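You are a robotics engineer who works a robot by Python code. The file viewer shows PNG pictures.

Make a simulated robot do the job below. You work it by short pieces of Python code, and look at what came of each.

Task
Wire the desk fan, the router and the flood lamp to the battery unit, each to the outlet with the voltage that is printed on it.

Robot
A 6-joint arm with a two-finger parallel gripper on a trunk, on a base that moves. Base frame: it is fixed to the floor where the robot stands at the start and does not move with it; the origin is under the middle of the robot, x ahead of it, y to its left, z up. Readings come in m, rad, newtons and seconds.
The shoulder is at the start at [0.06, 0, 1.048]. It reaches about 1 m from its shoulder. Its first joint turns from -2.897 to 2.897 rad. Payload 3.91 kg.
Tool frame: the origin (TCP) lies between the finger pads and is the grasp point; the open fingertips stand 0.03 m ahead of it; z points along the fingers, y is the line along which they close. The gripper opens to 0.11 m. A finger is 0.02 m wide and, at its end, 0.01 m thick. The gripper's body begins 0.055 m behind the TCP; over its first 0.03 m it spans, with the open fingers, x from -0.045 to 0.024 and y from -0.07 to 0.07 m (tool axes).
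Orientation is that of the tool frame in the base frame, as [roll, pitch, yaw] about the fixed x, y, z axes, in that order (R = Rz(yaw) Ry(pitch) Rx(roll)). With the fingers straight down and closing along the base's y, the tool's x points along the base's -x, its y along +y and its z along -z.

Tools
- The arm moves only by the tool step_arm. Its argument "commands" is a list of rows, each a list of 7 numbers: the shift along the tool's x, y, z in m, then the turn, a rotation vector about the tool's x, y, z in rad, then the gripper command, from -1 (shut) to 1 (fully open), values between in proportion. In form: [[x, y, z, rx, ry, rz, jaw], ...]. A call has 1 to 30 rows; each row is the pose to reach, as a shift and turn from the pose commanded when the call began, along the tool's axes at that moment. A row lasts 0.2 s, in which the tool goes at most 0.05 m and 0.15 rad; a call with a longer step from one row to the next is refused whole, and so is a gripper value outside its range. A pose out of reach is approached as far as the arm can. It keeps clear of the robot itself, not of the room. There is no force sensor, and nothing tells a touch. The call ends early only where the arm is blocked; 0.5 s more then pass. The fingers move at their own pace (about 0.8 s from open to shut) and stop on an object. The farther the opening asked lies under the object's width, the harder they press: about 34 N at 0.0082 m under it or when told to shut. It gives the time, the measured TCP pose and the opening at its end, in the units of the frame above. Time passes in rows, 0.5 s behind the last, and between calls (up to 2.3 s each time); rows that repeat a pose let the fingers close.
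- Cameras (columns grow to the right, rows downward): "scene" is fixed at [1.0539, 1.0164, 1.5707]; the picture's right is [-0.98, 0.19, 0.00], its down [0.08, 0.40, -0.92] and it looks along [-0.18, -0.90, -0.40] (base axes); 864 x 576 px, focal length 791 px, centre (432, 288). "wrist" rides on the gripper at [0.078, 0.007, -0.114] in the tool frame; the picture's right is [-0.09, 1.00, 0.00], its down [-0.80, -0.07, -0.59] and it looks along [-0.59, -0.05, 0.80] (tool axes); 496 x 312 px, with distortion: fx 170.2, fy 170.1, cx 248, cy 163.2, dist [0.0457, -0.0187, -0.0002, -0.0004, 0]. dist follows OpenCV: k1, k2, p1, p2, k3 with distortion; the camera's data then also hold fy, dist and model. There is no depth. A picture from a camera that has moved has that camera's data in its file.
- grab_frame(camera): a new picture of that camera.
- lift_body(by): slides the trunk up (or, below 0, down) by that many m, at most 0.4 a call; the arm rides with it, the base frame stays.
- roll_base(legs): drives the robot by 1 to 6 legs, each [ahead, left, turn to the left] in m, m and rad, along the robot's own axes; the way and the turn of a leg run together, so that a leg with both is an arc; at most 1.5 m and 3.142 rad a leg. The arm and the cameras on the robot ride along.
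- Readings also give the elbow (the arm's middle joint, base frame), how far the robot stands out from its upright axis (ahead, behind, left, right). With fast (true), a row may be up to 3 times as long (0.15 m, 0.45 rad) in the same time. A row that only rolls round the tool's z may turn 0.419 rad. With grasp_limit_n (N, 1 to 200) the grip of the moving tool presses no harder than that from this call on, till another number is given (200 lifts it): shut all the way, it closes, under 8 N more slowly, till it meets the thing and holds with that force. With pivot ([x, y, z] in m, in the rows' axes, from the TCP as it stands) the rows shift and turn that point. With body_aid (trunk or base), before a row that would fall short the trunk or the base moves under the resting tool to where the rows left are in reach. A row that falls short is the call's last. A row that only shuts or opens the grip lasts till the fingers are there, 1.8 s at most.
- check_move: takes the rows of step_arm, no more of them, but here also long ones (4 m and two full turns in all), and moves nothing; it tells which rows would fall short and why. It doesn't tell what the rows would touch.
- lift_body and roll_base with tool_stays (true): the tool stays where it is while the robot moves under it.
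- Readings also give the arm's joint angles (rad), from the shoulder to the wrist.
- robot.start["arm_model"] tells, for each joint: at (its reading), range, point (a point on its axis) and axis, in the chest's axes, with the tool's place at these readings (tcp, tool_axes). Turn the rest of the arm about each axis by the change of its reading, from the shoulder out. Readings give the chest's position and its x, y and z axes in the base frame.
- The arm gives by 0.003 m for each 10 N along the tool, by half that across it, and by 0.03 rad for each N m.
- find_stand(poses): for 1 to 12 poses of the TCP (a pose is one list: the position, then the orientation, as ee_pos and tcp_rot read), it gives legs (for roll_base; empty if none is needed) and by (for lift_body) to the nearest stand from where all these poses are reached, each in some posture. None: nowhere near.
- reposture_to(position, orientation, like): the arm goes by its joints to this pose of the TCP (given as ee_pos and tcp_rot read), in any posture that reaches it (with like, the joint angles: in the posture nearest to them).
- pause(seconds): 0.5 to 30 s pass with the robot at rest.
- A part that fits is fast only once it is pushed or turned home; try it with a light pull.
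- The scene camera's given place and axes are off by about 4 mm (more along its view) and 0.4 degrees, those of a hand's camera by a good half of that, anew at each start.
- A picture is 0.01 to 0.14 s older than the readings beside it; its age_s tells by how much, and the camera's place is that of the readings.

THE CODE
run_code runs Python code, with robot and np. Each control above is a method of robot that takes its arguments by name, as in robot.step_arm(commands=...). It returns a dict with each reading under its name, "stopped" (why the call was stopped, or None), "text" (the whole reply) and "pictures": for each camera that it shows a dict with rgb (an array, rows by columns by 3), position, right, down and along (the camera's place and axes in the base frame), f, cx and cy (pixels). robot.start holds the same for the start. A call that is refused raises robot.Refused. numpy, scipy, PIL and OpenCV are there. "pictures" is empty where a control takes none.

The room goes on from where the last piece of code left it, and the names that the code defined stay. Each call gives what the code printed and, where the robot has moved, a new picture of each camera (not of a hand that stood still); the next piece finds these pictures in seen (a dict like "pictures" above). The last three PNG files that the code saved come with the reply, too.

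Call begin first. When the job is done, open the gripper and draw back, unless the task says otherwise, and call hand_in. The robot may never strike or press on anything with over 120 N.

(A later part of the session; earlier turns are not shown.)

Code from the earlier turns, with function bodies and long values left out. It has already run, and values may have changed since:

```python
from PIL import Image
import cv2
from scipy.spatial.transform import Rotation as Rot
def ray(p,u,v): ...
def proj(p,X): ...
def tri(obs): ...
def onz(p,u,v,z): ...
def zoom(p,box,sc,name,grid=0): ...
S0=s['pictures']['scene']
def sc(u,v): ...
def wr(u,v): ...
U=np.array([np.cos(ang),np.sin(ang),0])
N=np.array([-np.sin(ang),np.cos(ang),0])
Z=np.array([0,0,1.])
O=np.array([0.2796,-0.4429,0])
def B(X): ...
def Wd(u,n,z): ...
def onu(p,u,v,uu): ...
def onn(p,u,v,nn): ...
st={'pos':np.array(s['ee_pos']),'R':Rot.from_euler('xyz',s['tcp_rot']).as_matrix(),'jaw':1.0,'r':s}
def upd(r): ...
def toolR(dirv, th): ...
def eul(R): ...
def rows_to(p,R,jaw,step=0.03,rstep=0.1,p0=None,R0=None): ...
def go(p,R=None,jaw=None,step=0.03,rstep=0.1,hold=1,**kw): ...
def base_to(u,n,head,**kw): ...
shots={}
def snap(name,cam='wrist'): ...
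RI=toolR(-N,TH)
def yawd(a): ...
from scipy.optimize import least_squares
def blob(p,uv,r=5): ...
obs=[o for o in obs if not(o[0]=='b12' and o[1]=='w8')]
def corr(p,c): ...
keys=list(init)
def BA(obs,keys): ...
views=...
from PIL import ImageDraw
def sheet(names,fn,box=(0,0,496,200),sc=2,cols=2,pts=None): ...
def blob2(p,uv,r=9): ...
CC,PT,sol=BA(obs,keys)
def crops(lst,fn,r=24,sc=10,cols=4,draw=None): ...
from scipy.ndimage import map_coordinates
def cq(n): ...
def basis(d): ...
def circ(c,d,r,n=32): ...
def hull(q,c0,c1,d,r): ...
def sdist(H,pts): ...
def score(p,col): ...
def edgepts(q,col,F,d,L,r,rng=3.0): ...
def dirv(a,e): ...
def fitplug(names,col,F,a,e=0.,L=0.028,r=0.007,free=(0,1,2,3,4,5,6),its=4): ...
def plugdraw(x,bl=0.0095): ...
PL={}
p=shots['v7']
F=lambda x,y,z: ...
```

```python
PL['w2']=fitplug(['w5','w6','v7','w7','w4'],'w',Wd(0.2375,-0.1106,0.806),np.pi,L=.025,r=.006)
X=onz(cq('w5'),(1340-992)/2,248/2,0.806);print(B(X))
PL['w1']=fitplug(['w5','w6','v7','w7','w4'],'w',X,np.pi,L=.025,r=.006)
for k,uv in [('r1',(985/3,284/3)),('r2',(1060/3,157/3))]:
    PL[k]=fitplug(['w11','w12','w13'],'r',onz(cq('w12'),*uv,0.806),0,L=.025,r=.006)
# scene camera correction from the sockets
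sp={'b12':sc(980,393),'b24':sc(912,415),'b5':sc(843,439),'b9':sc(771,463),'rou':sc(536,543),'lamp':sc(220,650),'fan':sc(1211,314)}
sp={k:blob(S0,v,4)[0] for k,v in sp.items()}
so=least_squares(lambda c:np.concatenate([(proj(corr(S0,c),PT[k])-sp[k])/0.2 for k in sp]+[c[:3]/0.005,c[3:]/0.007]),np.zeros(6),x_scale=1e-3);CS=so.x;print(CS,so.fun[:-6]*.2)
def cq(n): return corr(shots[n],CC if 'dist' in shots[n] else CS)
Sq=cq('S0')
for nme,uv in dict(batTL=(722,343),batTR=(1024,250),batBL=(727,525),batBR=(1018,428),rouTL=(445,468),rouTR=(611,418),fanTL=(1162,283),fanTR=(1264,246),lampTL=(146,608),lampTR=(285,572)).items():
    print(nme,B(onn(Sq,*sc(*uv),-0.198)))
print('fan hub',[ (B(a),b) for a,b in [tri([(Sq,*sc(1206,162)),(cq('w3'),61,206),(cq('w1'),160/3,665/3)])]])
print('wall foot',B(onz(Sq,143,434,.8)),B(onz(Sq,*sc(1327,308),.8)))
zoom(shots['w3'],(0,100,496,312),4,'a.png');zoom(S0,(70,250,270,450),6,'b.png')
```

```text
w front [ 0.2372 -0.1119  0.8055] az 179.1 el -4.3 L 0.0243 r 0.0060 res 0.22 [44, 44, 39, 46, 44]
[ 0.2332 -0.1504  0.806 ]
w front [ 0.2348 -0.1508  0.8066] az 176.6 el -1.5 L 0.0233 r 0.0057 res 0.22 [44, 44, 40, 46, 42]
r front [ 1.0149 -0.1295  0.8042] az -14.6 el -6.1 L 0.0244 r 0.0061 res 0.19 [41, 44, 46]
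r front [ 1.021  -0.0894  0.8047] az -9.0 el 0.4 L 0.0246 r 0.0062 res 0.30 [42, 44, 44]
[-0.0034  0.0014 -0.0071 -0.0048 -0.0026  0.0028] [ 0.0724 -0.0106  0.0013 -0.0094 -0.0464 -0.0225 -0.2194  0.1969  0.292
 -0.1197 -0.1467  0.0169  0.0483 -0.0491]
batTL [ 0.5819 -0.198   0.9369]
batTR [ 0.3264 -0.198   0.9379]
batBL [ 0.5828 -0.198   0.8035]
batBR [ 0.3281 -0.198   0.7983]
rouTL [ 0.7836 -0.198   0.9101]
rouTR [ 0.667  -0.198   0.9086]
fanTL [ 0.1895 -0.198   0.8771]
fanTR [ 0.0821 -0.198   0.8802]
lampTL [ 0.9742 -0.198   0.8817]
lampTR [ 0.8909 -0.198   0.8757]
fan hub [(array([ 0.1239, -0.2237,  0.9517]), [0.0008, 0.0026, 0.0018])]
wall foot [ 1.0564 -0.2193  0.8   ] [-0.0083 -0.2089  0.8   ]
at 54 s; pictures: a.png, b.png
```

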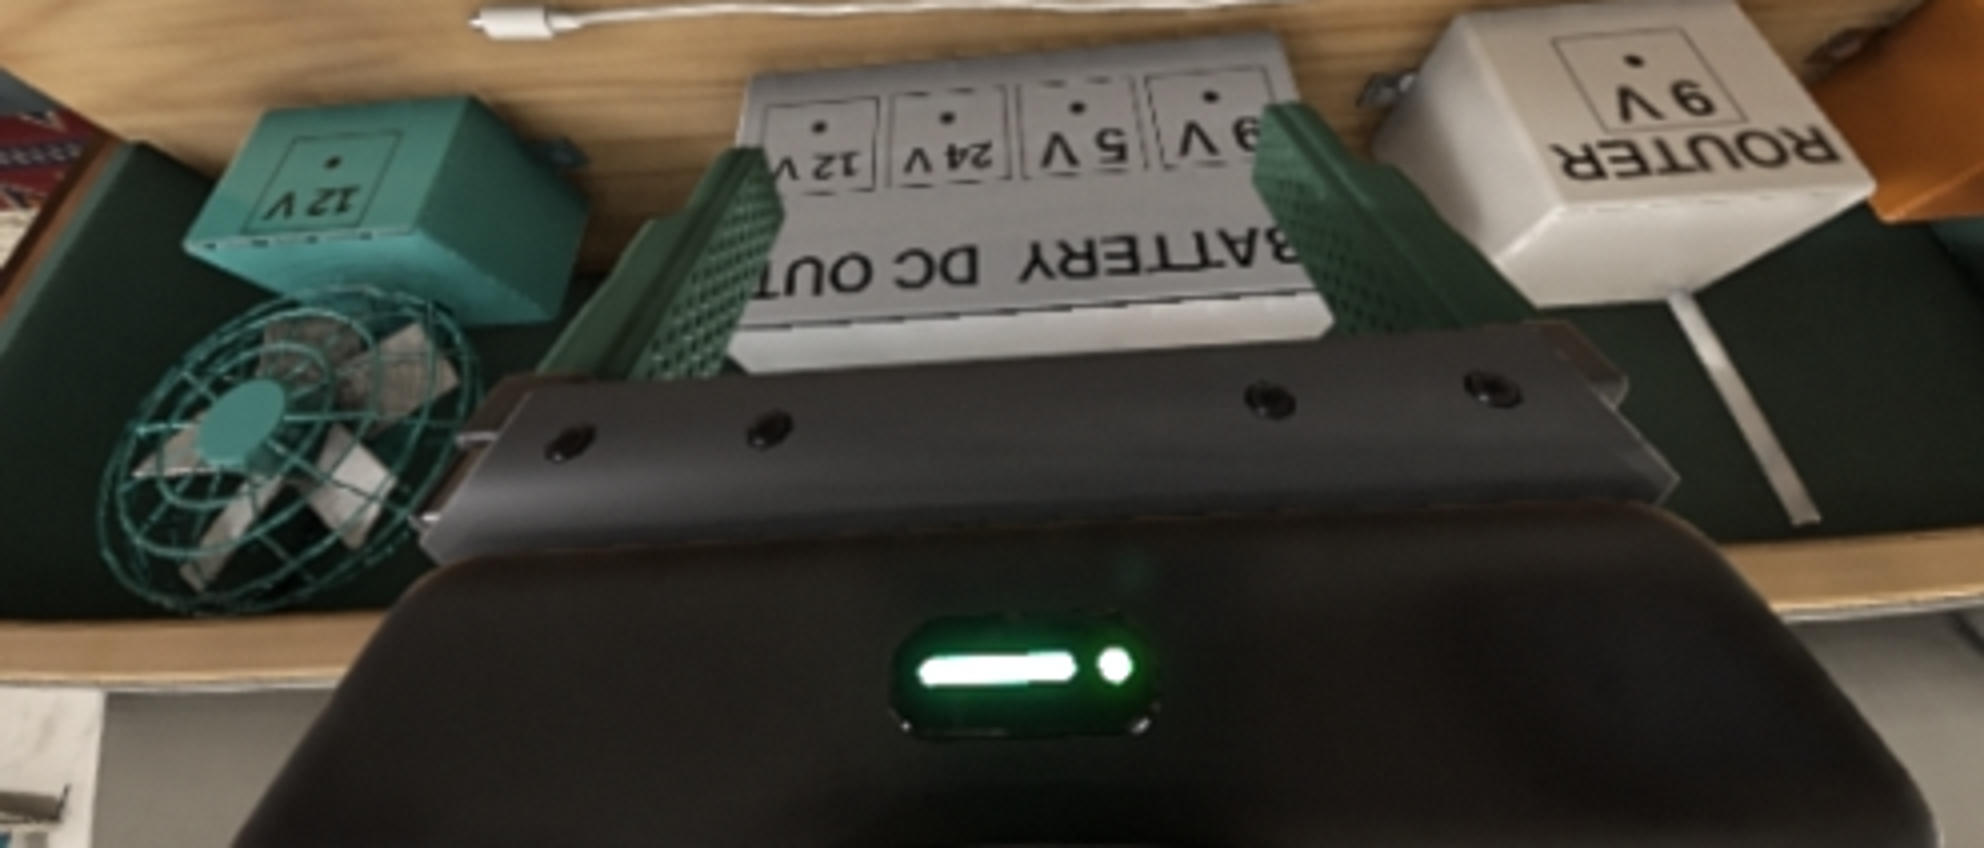

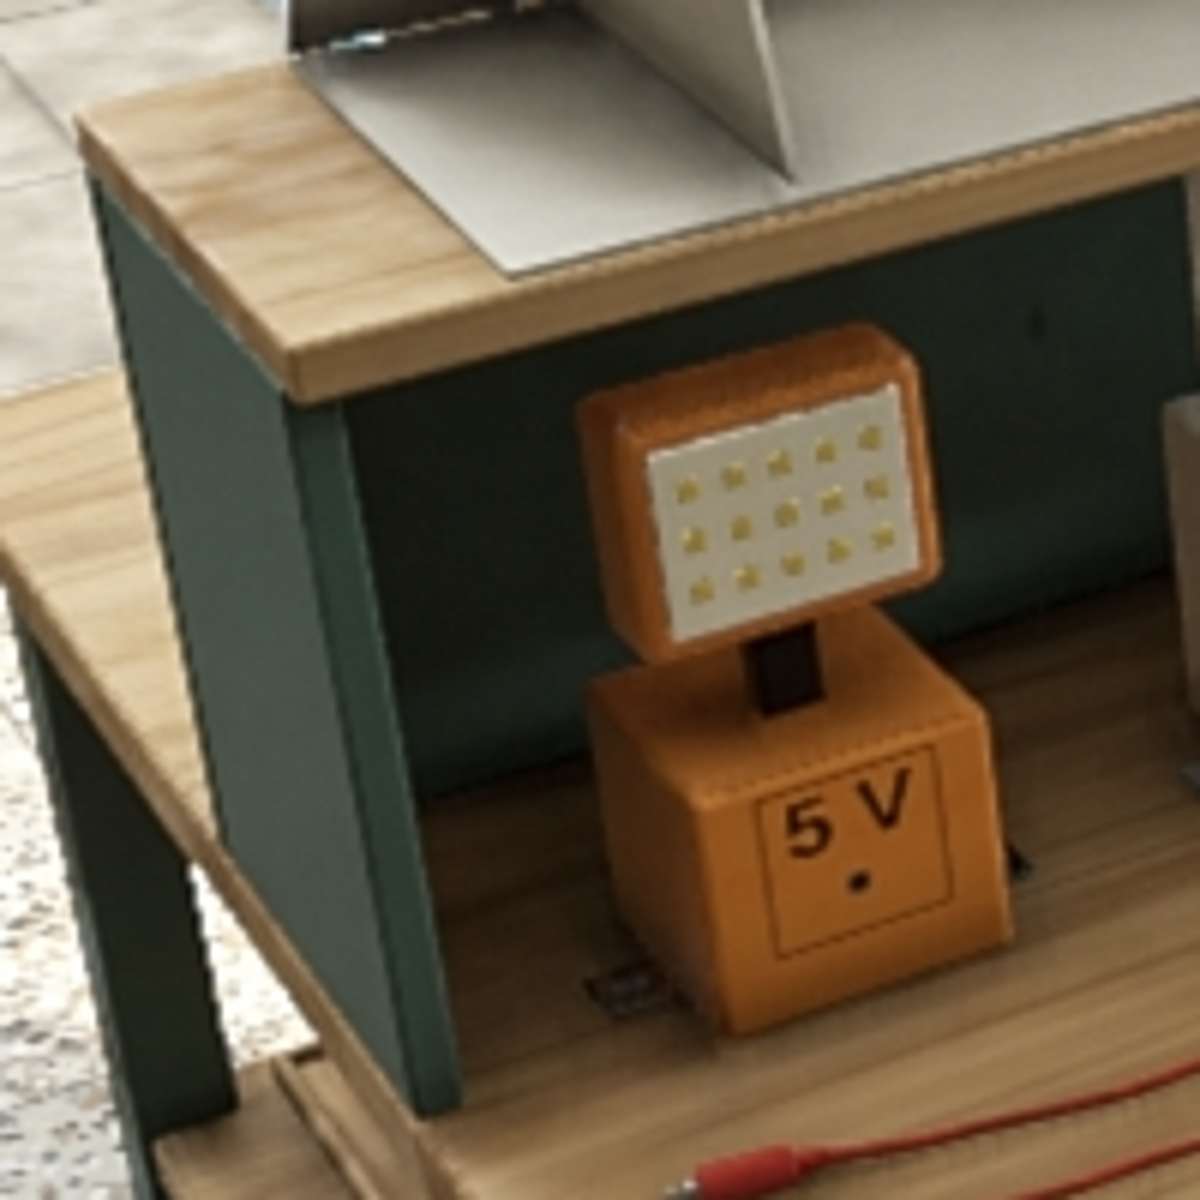

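```python
TH=np.radians(22);RI=toolR(-N,TH);TZ=0.7998
J=lambda w: w/0.11*2-1
def grasp_pose(x,az=None,back=0.024,cl=0.001,th=TH):
    d=dirv(x[3] if az is None else az,0);R=toolR(d,th)
    mid=x[:3]-dirv(x[3],0)*0.016
    C=mid-d*(back-0.016);C[2]=TZ+cl
    return C-R@np.array([0.01,0,0.03]),R
def rel(dw,R=None,jaw=None,step=0.01,hold=2,**kw):
    # shift by dw (base axes) from the commanded pose
    if jaw is not None: st['jaw']=jaw
    rows=rows_to(st['mpos']+dw,st['mR'] if R is None else R,st['jaw'],step,0.1)
    r=robot.step_arm(commands=[[float(x) for x in w] for w in rows+[rows[-1]]*hold],**kw);upd(r)
    print('at',B(st['mpos']),'grip',r['grip_width']);return r
def T(x,y,z): return st['mpos']+st['mR']@np.array([x,y,z])
def fing(w): return [[T(.01,y,-.03),T(.01,y,.03),T(-.01,y,.03),T(-.01,y,-.03)] for y in(-w/2,w/2)]
go(Wd(0.35,-0.05,0.93),RI,jaw=J(0.03))
gp,gR=grasp_pose(PL['k2'])
go(gp+0.06*Z,gR)
go(gp+0.018*Z,gR,step=0.015,hold=3);snap('g1');snap('s1','scene')
p=st['r']['pictures']['wrist'];print(st['mR'].T@(p['position']-st['mpos']),st['mR'].T@(shots['g1']['position']-st['mpos']))
crops([('g1',PL['k2'][:3]),('s1',PL['k2'][:3])],'a.png',r=45,sc=10,cols=2,draw=plugdraw(PL['k2'])+fing(0.03))
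```

```text
at [ 0.3521 -0.0493  0.9311] err 0.0025 0.0095 grip 0.0299 q [0.113, 0.225, 0.0, 1.621, 0.049, 0.929, -0.12]
at [ 0.5523 -0.0491  0.892 ] err 0.0030 0.0057 grip 0.0299 q [-0.175, 0.391, 0.0, 1.471, 0.4, 1.244, -1.473]
at [ 0.5565 -0.0473  0.8499] err 0.0018 0.0056 grip 0.0299 q [-0.182, 0.435, 0.0, 1.539, 0.421, 1.127, -1.52]
Traceback (most recent call last):
  File "code16", line 21, in <module>
    p=st['r']['pictures']['wrist'];print(st['mR'].T@(p['position']-st['mpos']),st['mR'].T@(shots['g1']['position']-st['mpos']))
      ~~~~~~~~~~~~~~~~~~~^^^^^^^^^
KeyError: 'wrist'
at 63 s; pictures: scene, wrist
```

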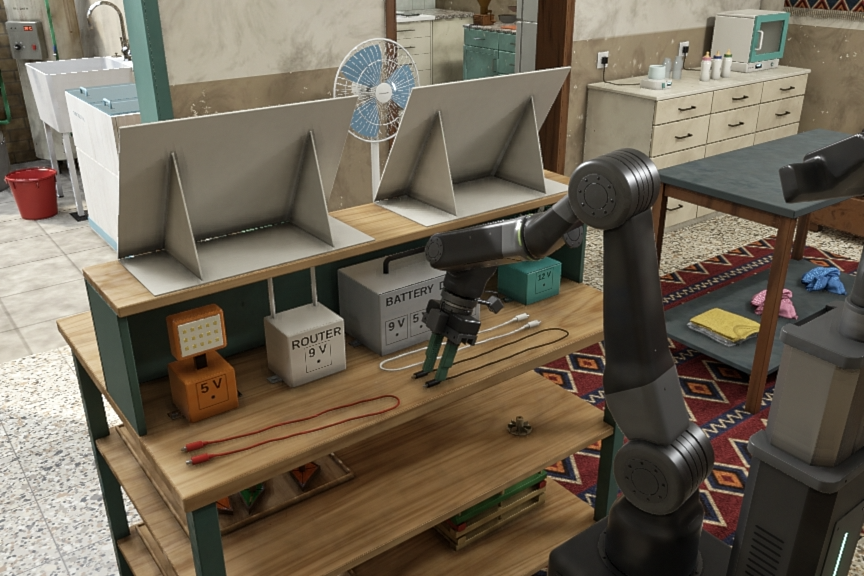

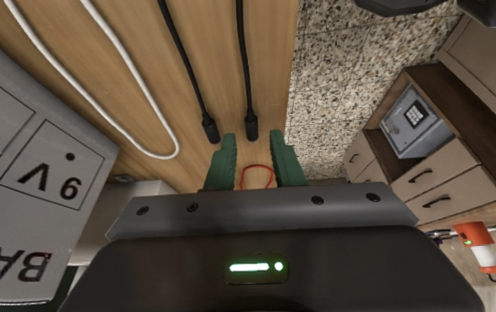

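```python
crops([('g1',PL['k2'][:3]),('s1',PL['k2'][:3])],'a.png',r=45,sc=10,cols=2,draw=plugdraw(PL['k2'])+fing(0.03))
print(st['mpos'],eul(st['mR']),st['mR'].T@(shots['g1']['position']-st['mpos']))
for i in range(3):
    r=robot.pause(seconds=0.5);upd(r);p=snap('t')
    print(st['mpos'],eul(st['mR']),st['mR'].T@(p['position']-st['mpos']),st['mR'].T@p['right'],st['mR'].T@p['along'])
print(gp+0.018*Z,eul(gR))
```

```text
[ 0.8005 -0.2415  0.8499] [-3.136  0.386 -2.72 ] [ 0.0783  0.0062 -0.1131]
[ 0.8005 -0.2415  0.85  ] [-3.136  0.386 -2.72 ] [ 0.0784  0.0062 -0.1132] [-0.0872  0.9961  0.0012] [-0.5916 -0.0527  0.8045]
[ 0.8005 -0.2415  0.85  ] [-3.136  0.386 -2.72 ] [ 0.0783  0.0062 -0.1131] [-0.0872  0.9962  0.0013] [-0.5917 -0.0527  0.8045]
[ 0.8005 -0.2415  0.85  ] [-3.136  0.386 -2.72 ] [ 0.0783  0.0062 -0.113 ] [-0.0872  0.9962  0.0012] [-0.5916 -0.0527  0.8045]
[ 0.7998 -0.243   0.8504] [ 3.1416  0.384  -2.7216]
at 64 s; pictures: scene, wrist, a.png
```

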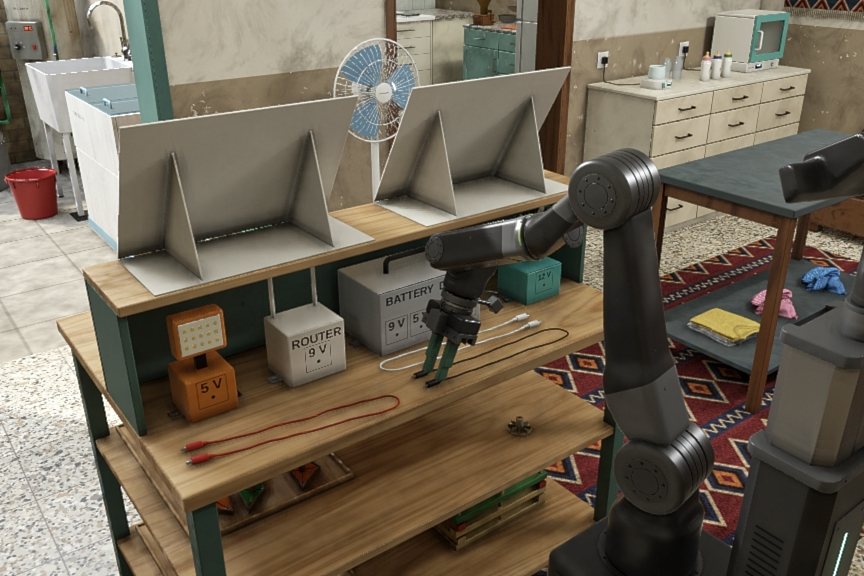

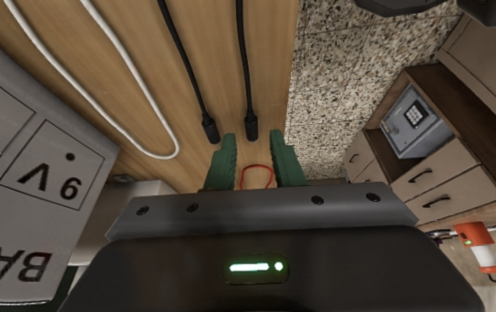

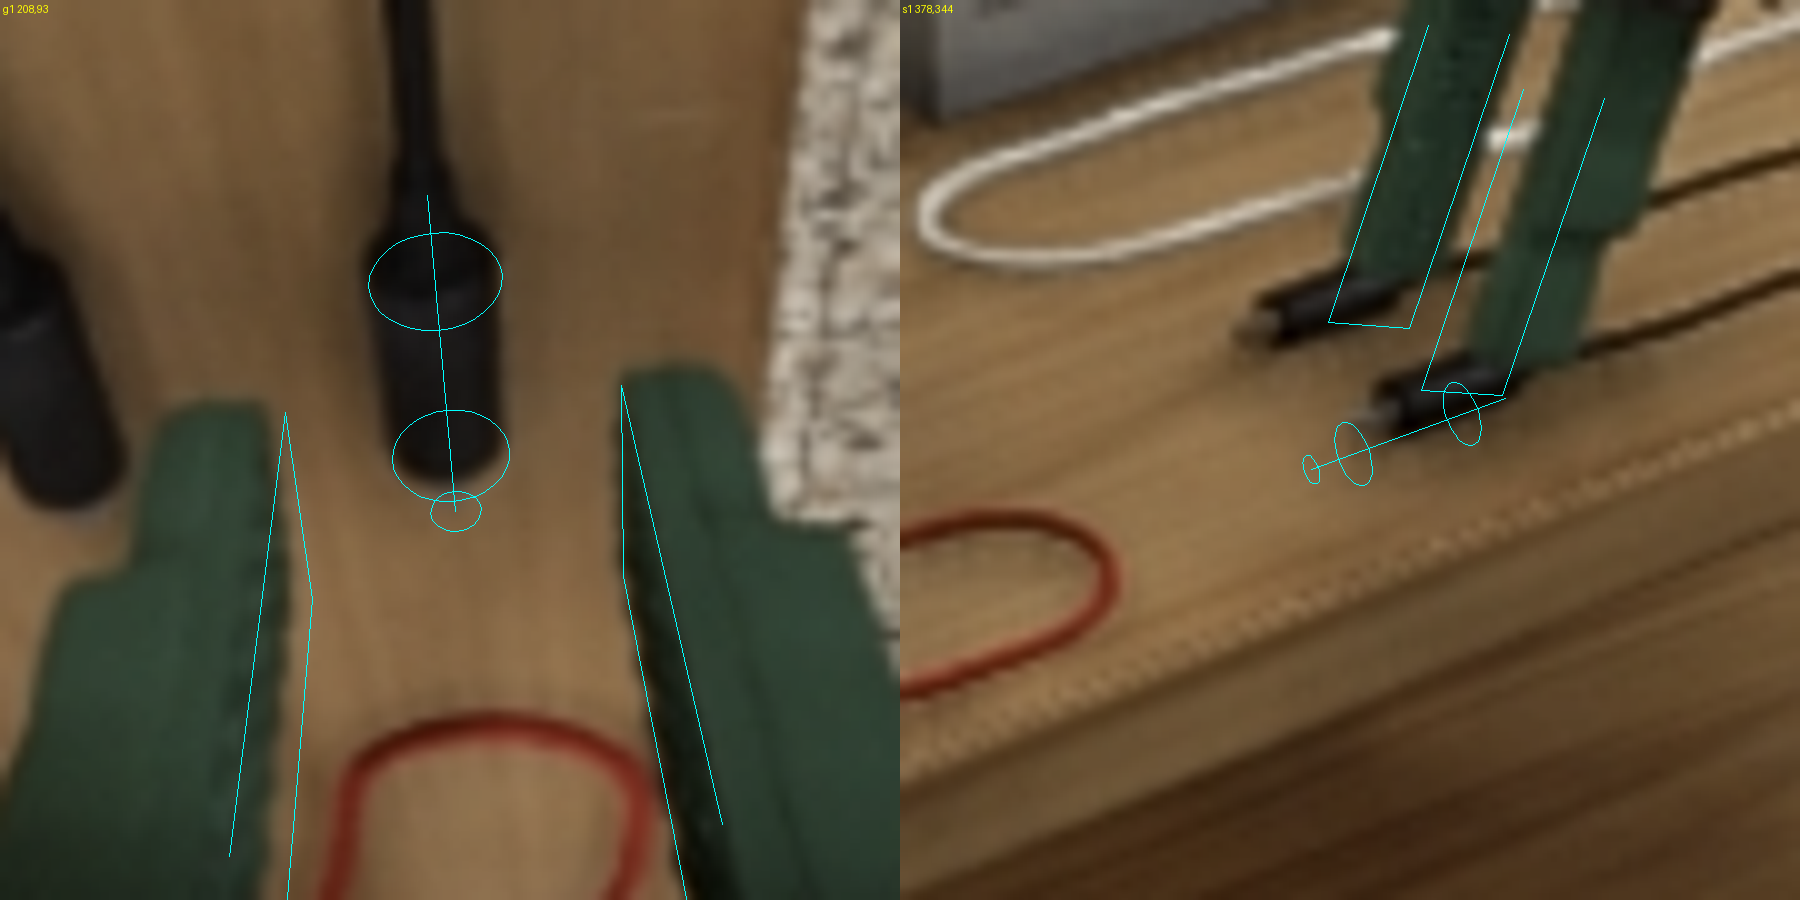

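```python
def crops(lst,fn,r=24,sc=10,cols=4,draw=None):
    w=2*r*sc;im=Image.new('RGB',(w*cols,w*((len(lst)+cols-1)//cols)))
    for i,(n,X) in enumerate(lst):
        q=cq(n)
        u,v=np.round(proj(q,X)).astype(int) if len(X)==3 else X
        box=(u-r,v-r,u+r,v+r)
        t=Image.fromarray(shots[n]['rgb']).crop(box).resize((w,w),Image.BICUBIC);d=ImageDraw.Draw(t);d.text((3,3),f'{n} {box[0]},{box[1]}',fill='yellow')
        if draw is not None:
            for L in (draw(q) if callable(draw) else draw):
                uv=(np.atleast_2d(proj(q,np.array(L)))-box[:2]+.5)*sc-.5
                if len(uv)==1: d.ellipse((*(uv[0]-3),*(uv[0]+3)),outline='cyan')
                else: d.line([tuple(a) for a in uv],fill='cyan')
        im.paste(t,((i%cols)*w,(i//cols)*w))
    im.save(fn)
ws=[p for n,p in shots.items() if 'dist' in p and n!='t']
cp=np.array([p['tR'].T@(p['position']-p['tp']) for p in ws]);cR=Rot.from_matrix([p['tR'].T@np.stack([p['right'],p['down'],p['along']],1) for p in ws])
cp0=cp.mean(0);cR0=cR.mean().as_matrix();print(cp0,cp.std(0),(cR*cR.mean().inv()).as_rotvec().std(0))
go(gp+0.003*Z,gR,step=0.008,hold=2)
go(gp,gR,step=0.008,hold=2);snap('g2');snap('s2','scene')
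print(B(gp))
crops([('g2',PL['k2'][:3]),('s2',PL['k2'][:3])],'a.png',r=35,sc=12,cols=2,draw=plugdraw(PL['k2'])+fing(0.03))
```

```text
[ 0.078   0.0069 -0.1133] [0.0009 0.001  0.0006] [0.0013 0.0012 0.0009]
at [ 0.5549 -0.0492  0.835 ] err 0.0009 0.0094 grip 0.0299 q [-0.176, 0.463, 0.0, 1.546, 0.426, 1.108, -1.545]
at [ 0.5567 -0.049   0.8334] err 0.0019 0.0035 grip 0.0299 q [-0.178, 0.463, 0.0, 1.552, 0.428, 1.1, -1.538]
[ 0.5552 -0.0484  0.8324]
at 66 s; pictures: scene, wrist, a.png
```

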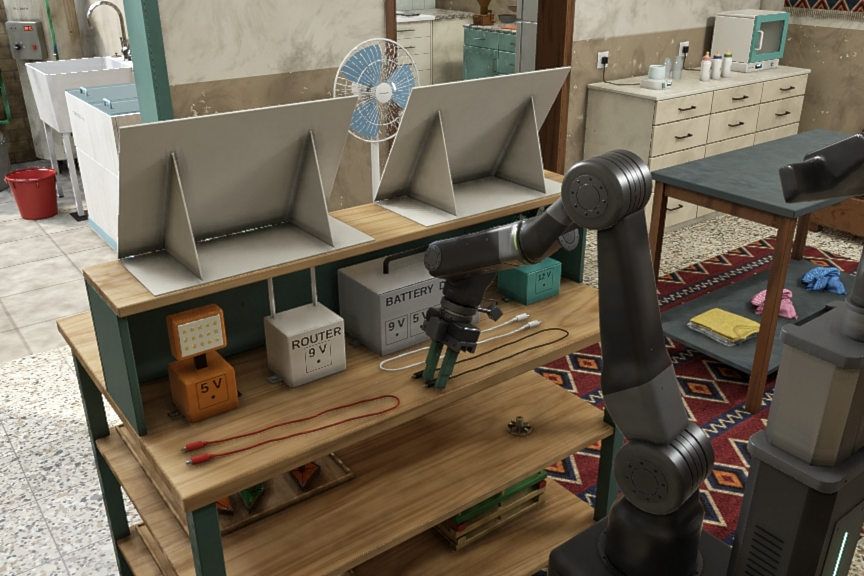

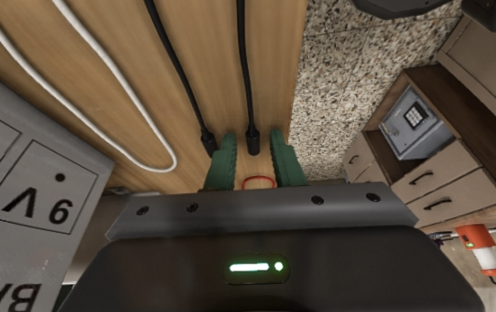

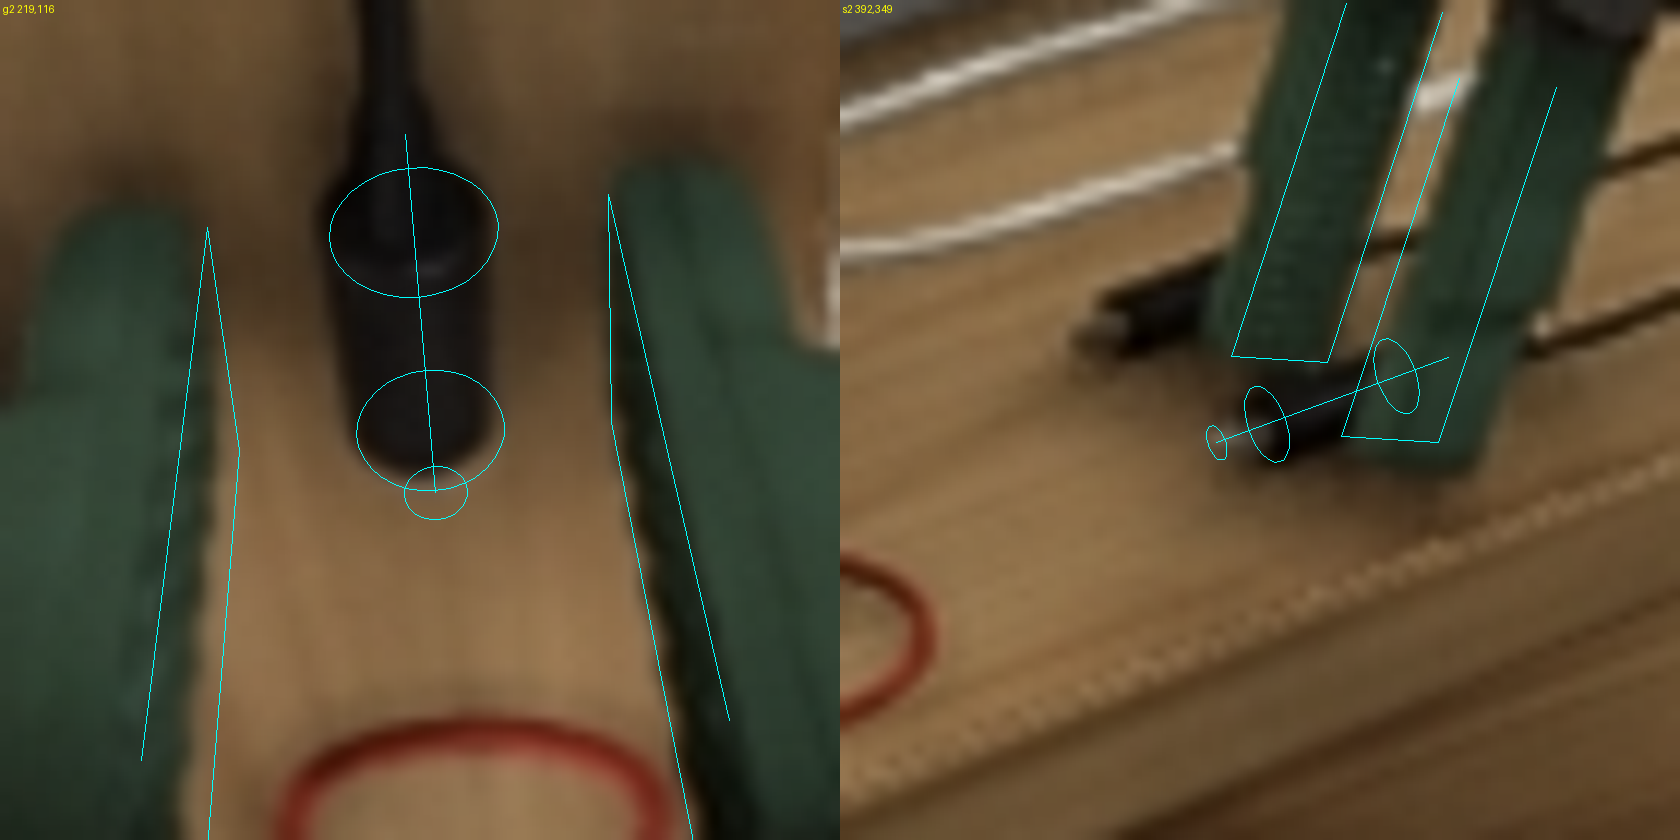

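```python
def toolfrom(p):
    Rc=np.stack([p['right'],p['down'],p['along']],1);R=Rot.from_matrix(Rc@cR0.T).as_matrix();return p['position']-R@cp0,R
def meas(name='t'):
    p=snap(name);st['mpos'],st['mR']=toolfrom(p);p['tp'],p['tR']=st['mpos'].copy(),st['mR'].copy();return p
meas();print(B(st['mpos']),B(gp),Rot.from_matrix(gR.T@st['mR']).as_rotvec())
def jawto(j,n=2,**kw):
    st['jaw']=j;r=robot.step_arm(commands=[[0,0,0,0,0,0,float(j)]]*n,**kw);upd(r);print('grip',r['grip_width']);return r
jawto(-1,4)
meas('g3');snap('s3','scene');print(B(st['mpos']))
Fg=st['mR'].T@(PL['k2'][:3]-st['mpos']);dg=st['mR'].T@dirv(PL['k2'][3],0);print(Fg,dg)
d1=plugdraw(PL['k2'])+fing(0.012)
crops([('g3',PL['k2'][:3]),('s3',PL['k2'][:3])],'a.png',r=30,sc=12,cols=2,draw=d1)
rel(0.035*Z)
meas('g4');snap('s4','scene')
def held(F,d):
    dw=st['mR']@d;return np.r_[T(*F),np.arctan2(dw@N,dw@U),np.arcsin(dw[2]),0.025,0.006]
Fg[1]=0;x=held(Fg,dg)
crops([('g4',x[:3]),('s4',x[:3])],'b.png',r=30,sc=12,cols=2,draw=plugdraw(x)+fing(0.012))
```

```text
[ 0.5556 -0.0496  0.8331] [ 0.5552 -0.0484  0.8324] [-0.0031  0.0014  0.0034]
grip 0.0111
[ 0.5558 -0.0494  0.8332]
[-0.0133  0.0011  0.0348] [-0.9284  0.0019  0.3715]
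at [ 0.5557 -0.0477  0.8679] grip 0.0111
at 68 s; pictures: scene, wrist, a.png, b.png
```

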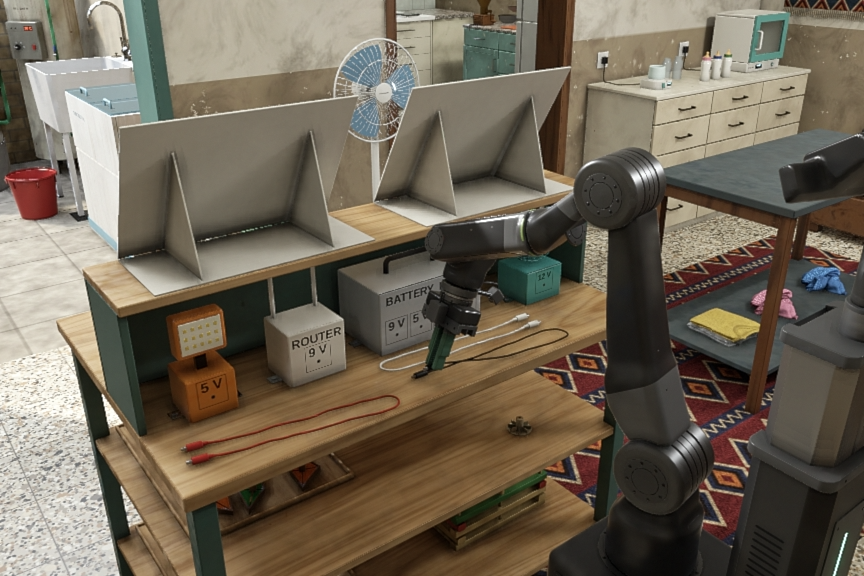

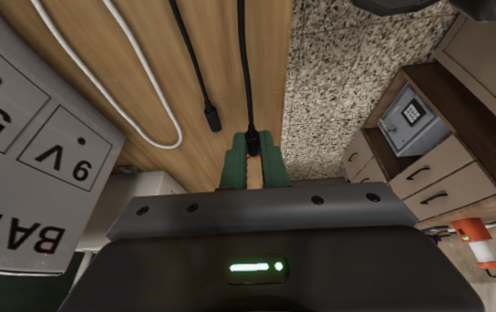

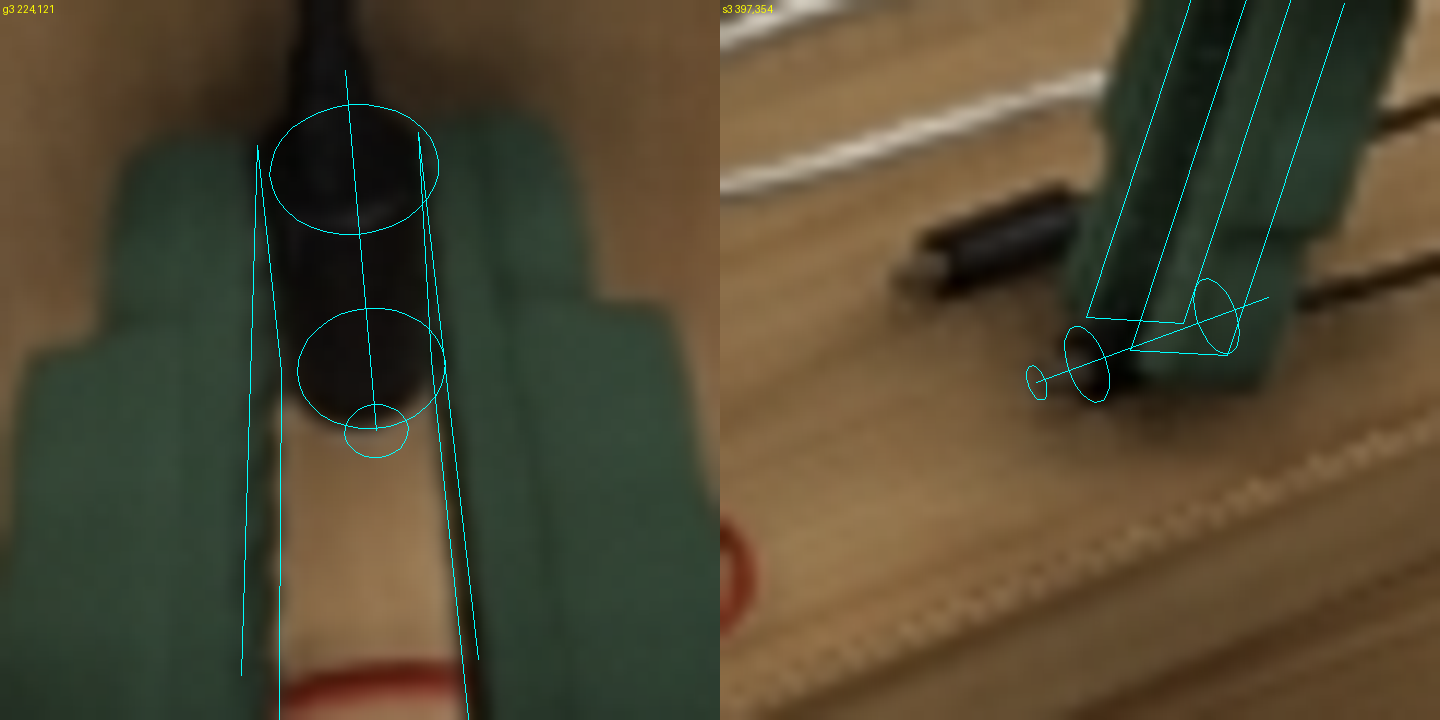

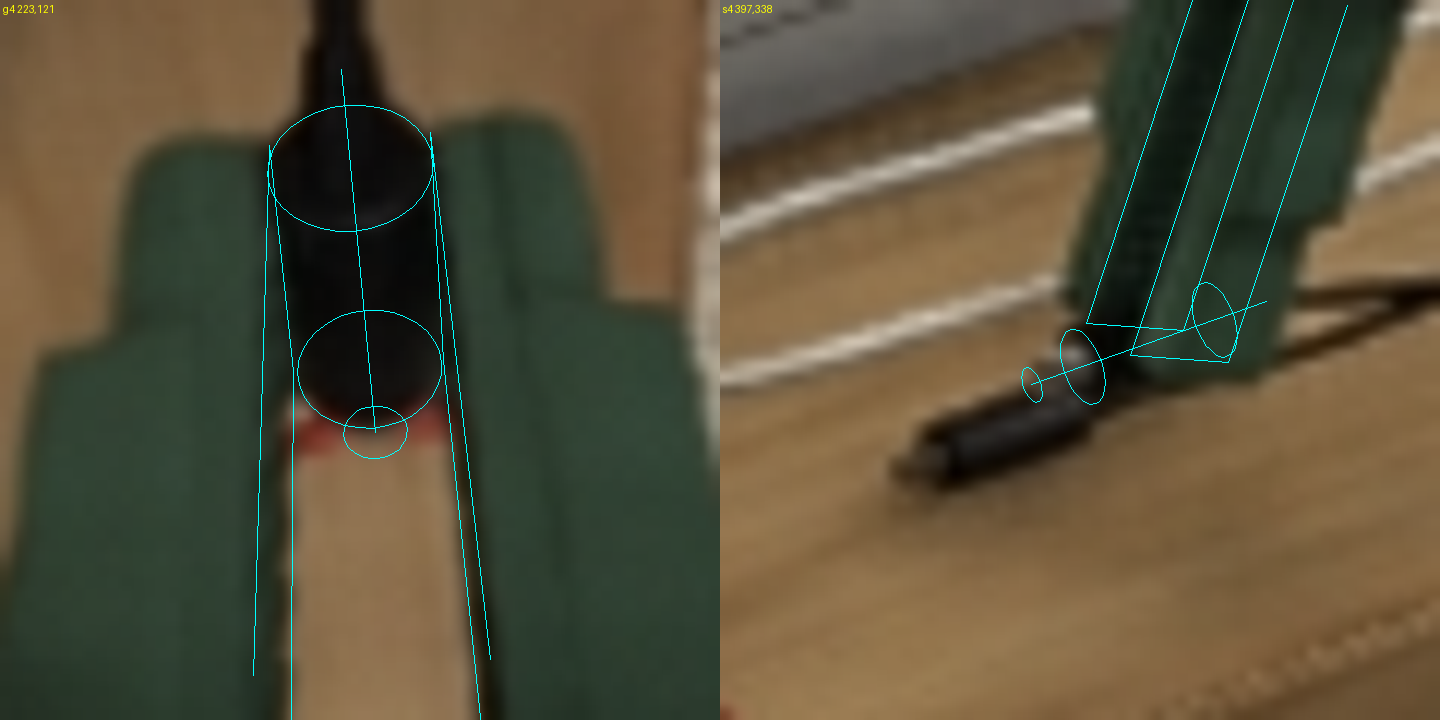

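```python
BL=0.0095
def tip_pose(sock,gap,R=None):
    # TCP so that barrel tip is 'gap' in front of socket face
    R=RI if R is None else R
    return sock+N*gap-R@(Fg+dg*BL)
go(Wd(0.76,-0.05,0.885),toolR(U,TH),step=0.02)
go(tip_pose(PT['rou'],0.03)+0.01*Z,RI,step=0.015,rstep=0.08)
meas()
go(tip_pose(PT['rou'],0.02),RI,step=0.01,hold=3)
def look(name,sock,r=30):
    meas(name);snap('s'+name,'scene');x=held(Fg,dg);tip=T(*(Fg+dg*BL))
    print('tip-sock (u,n,z) mm',(B(tip)-B(sock))*1000,'az %.1f el %.1f'%(np.degrees(x[3]),np.degrees(x[4])))
    crops([(name,x[:3]),('s'+name,x[:3])],'a.png',r=r,sc=360//r,cols=2,draw=plugdraw(x)+[circ(sock,N,0.003)])
look('i1',PT['rou'])
```

```text
at [ 0.7593 -0.0492  0.8859] err 0.0014 0.0034 grip 0.0111 q [-0.581, 0.513, 0.0, 1.318, 0.367, 1.131, -1.105]
at [ 0.7245 -0.1336  0.8744] err 0.0019 0.0026 grip 0.0111 q [-0.648, 0.593, 0.0, 1.344, -0.278, 0.925, 0.796]
at [ 0.7239 -0.1428  0.866 ] err 0.0019 0.0092 grip 0.0111 q [-0.634, 0.62, 0.0, 1.33, -0.274, 0.916, 0.771]
tip-sock (u,n,z) mm [-1.3122 20.1387  0.3934] az -89.5 el 0.2
at 77 s; pictures: scene, wrist, a.png
```

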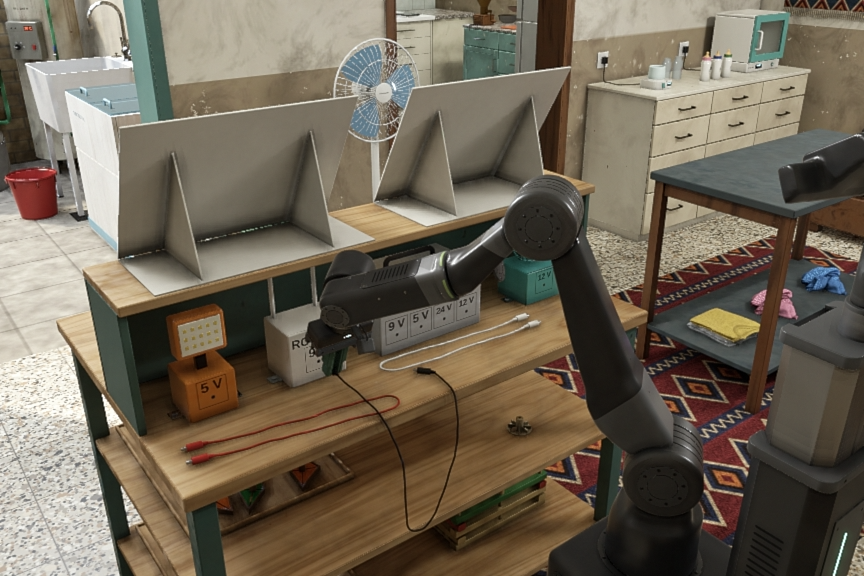

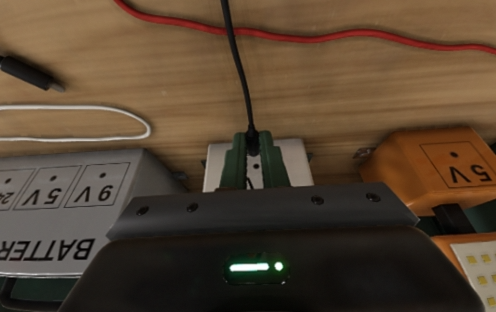

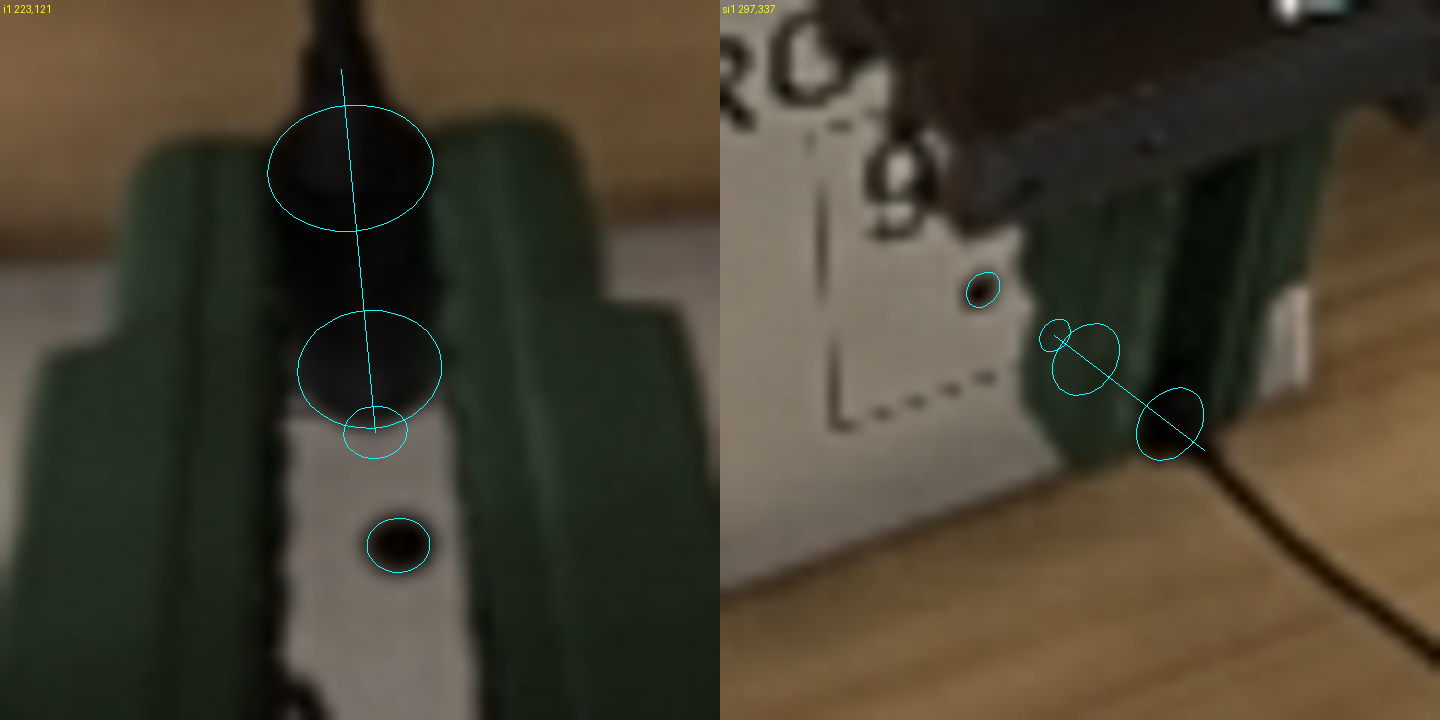

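```python
def sockerr(name,sock,gap):
    # use the hole as seen in this picture (on the known face plane) if visible
    tip=T(*(Fg+dg*BL));return sock+N*gap-tip
q=cq('i1');uv=blob2(q,proj(q,PT['rou']),r=5);print(uv,proj(q,PT['rou']),(B(onn(q,*uv,B(PT['rou'])[1]))-B(PT['rou']))*1000)
rel(sockerr('i1',PT['rou'],0.008),R=RI,step=0.006,hold=3)
look('i2',PT['rou'],r=20)
q=cq('i2');uv=blob2(q,proj(q,PT['rou']),r=4);print(uv,proj(q,PT['rou']))
zoom(shots['si2'],(380,330,480,410),8,'b.png')
```

```text
[255.8217 165.8527] [255.7507 165.9564] [ 0.0904  0.     -0.129 ]
at [ 0.7249 -0.1557  0.8653] grip 0.0111
tip-sock (u,n,z) mm [ 0.1636  8.2972 -0.0405] az -90.0 el 0.0
[254.0357 160.8232] [254.0917 160.8534]
at 78 s; pictures: scene, wrist, a.png, b.png
```

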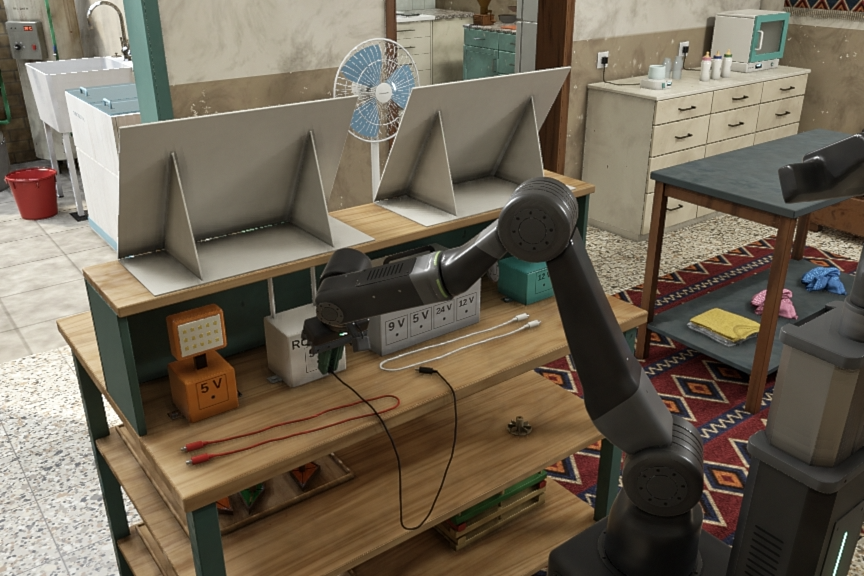

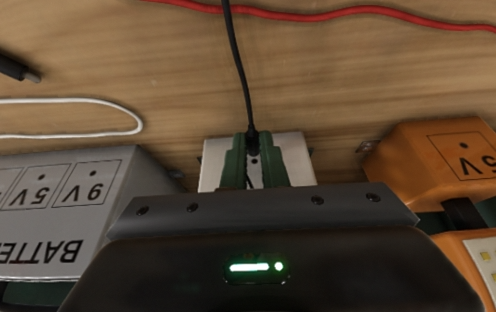

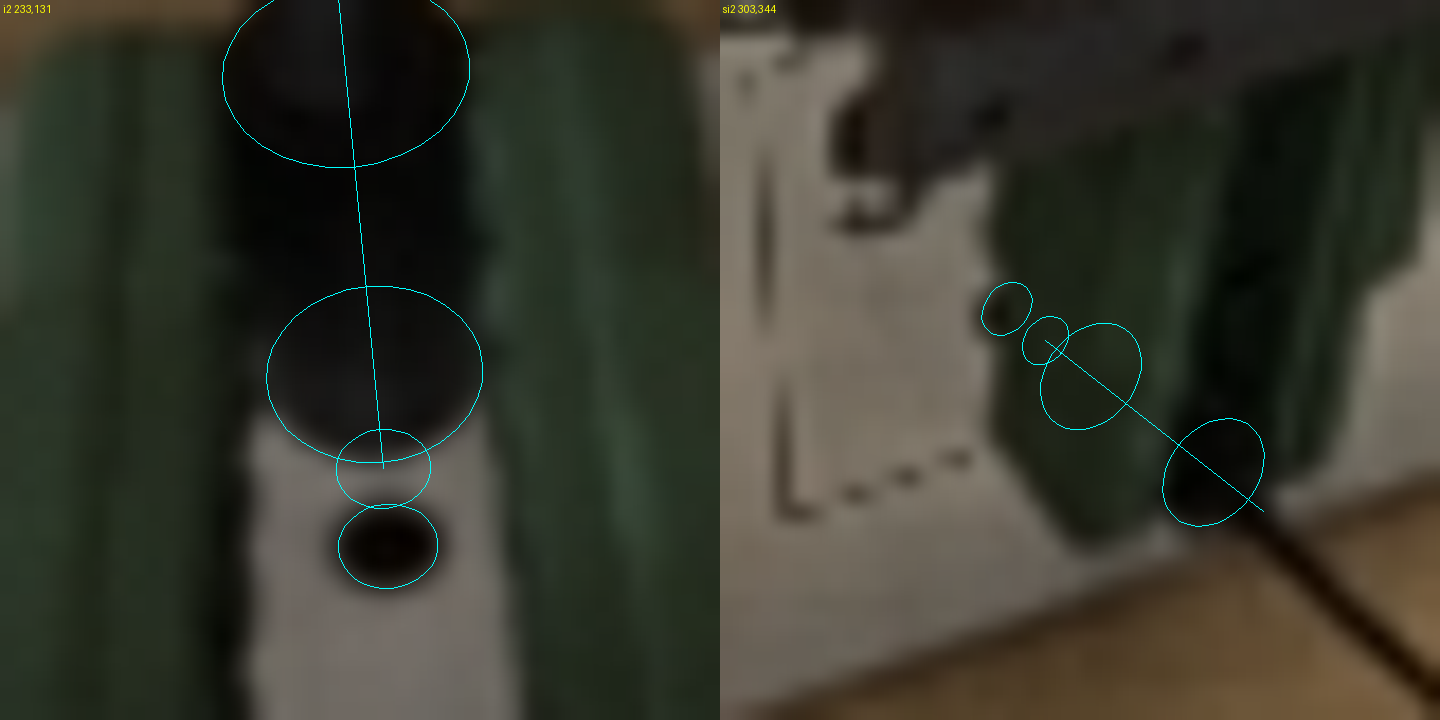

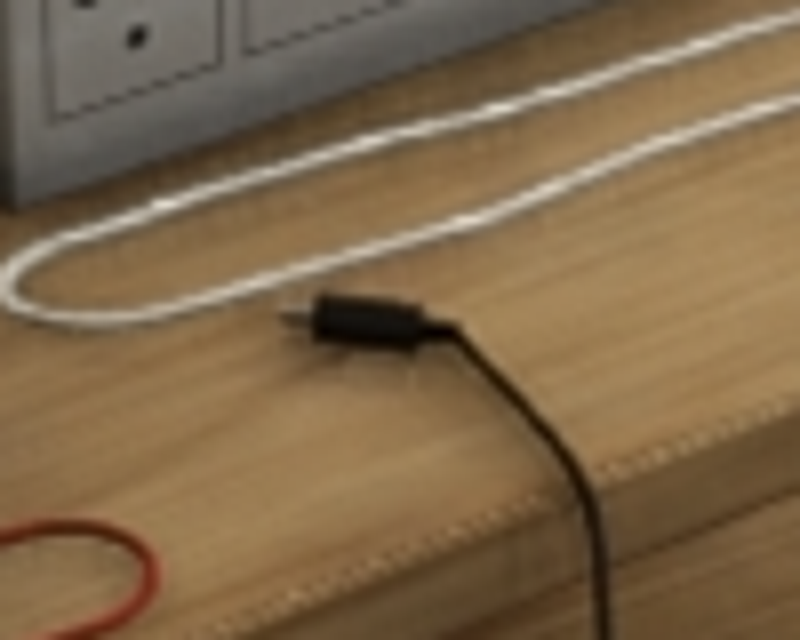

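```python
rel(-N*0.0065-U*0.0001,step=0.002,hold=2)
look('i3',PT['rou'],r=20);Image.open('a.png').save('b.png')
e=sockerr('',PT['rou'],-0.004);print(B(e+O))
rel(e,step=0.0015,hold=2)
look('i4',PT['rou'],r=20)
```

```text
at [ 0.7259 -0.161   0.8649] grip 0.0111
tip-sock (u,n,z) mm [ 0.032   1.6656 -0.6404] az -90.0 el 0.1
[-0.     -0.0057  0.0006]
at [ 0.7254 -0.1669  0.8661] grip 0.0111
tip-sock (u,n,z) mm [-0.6641 -2.3467 -0.6676] az -90.1 el -0.1
at 81 s; pictures: scene, wrist, b.png, a.png
```

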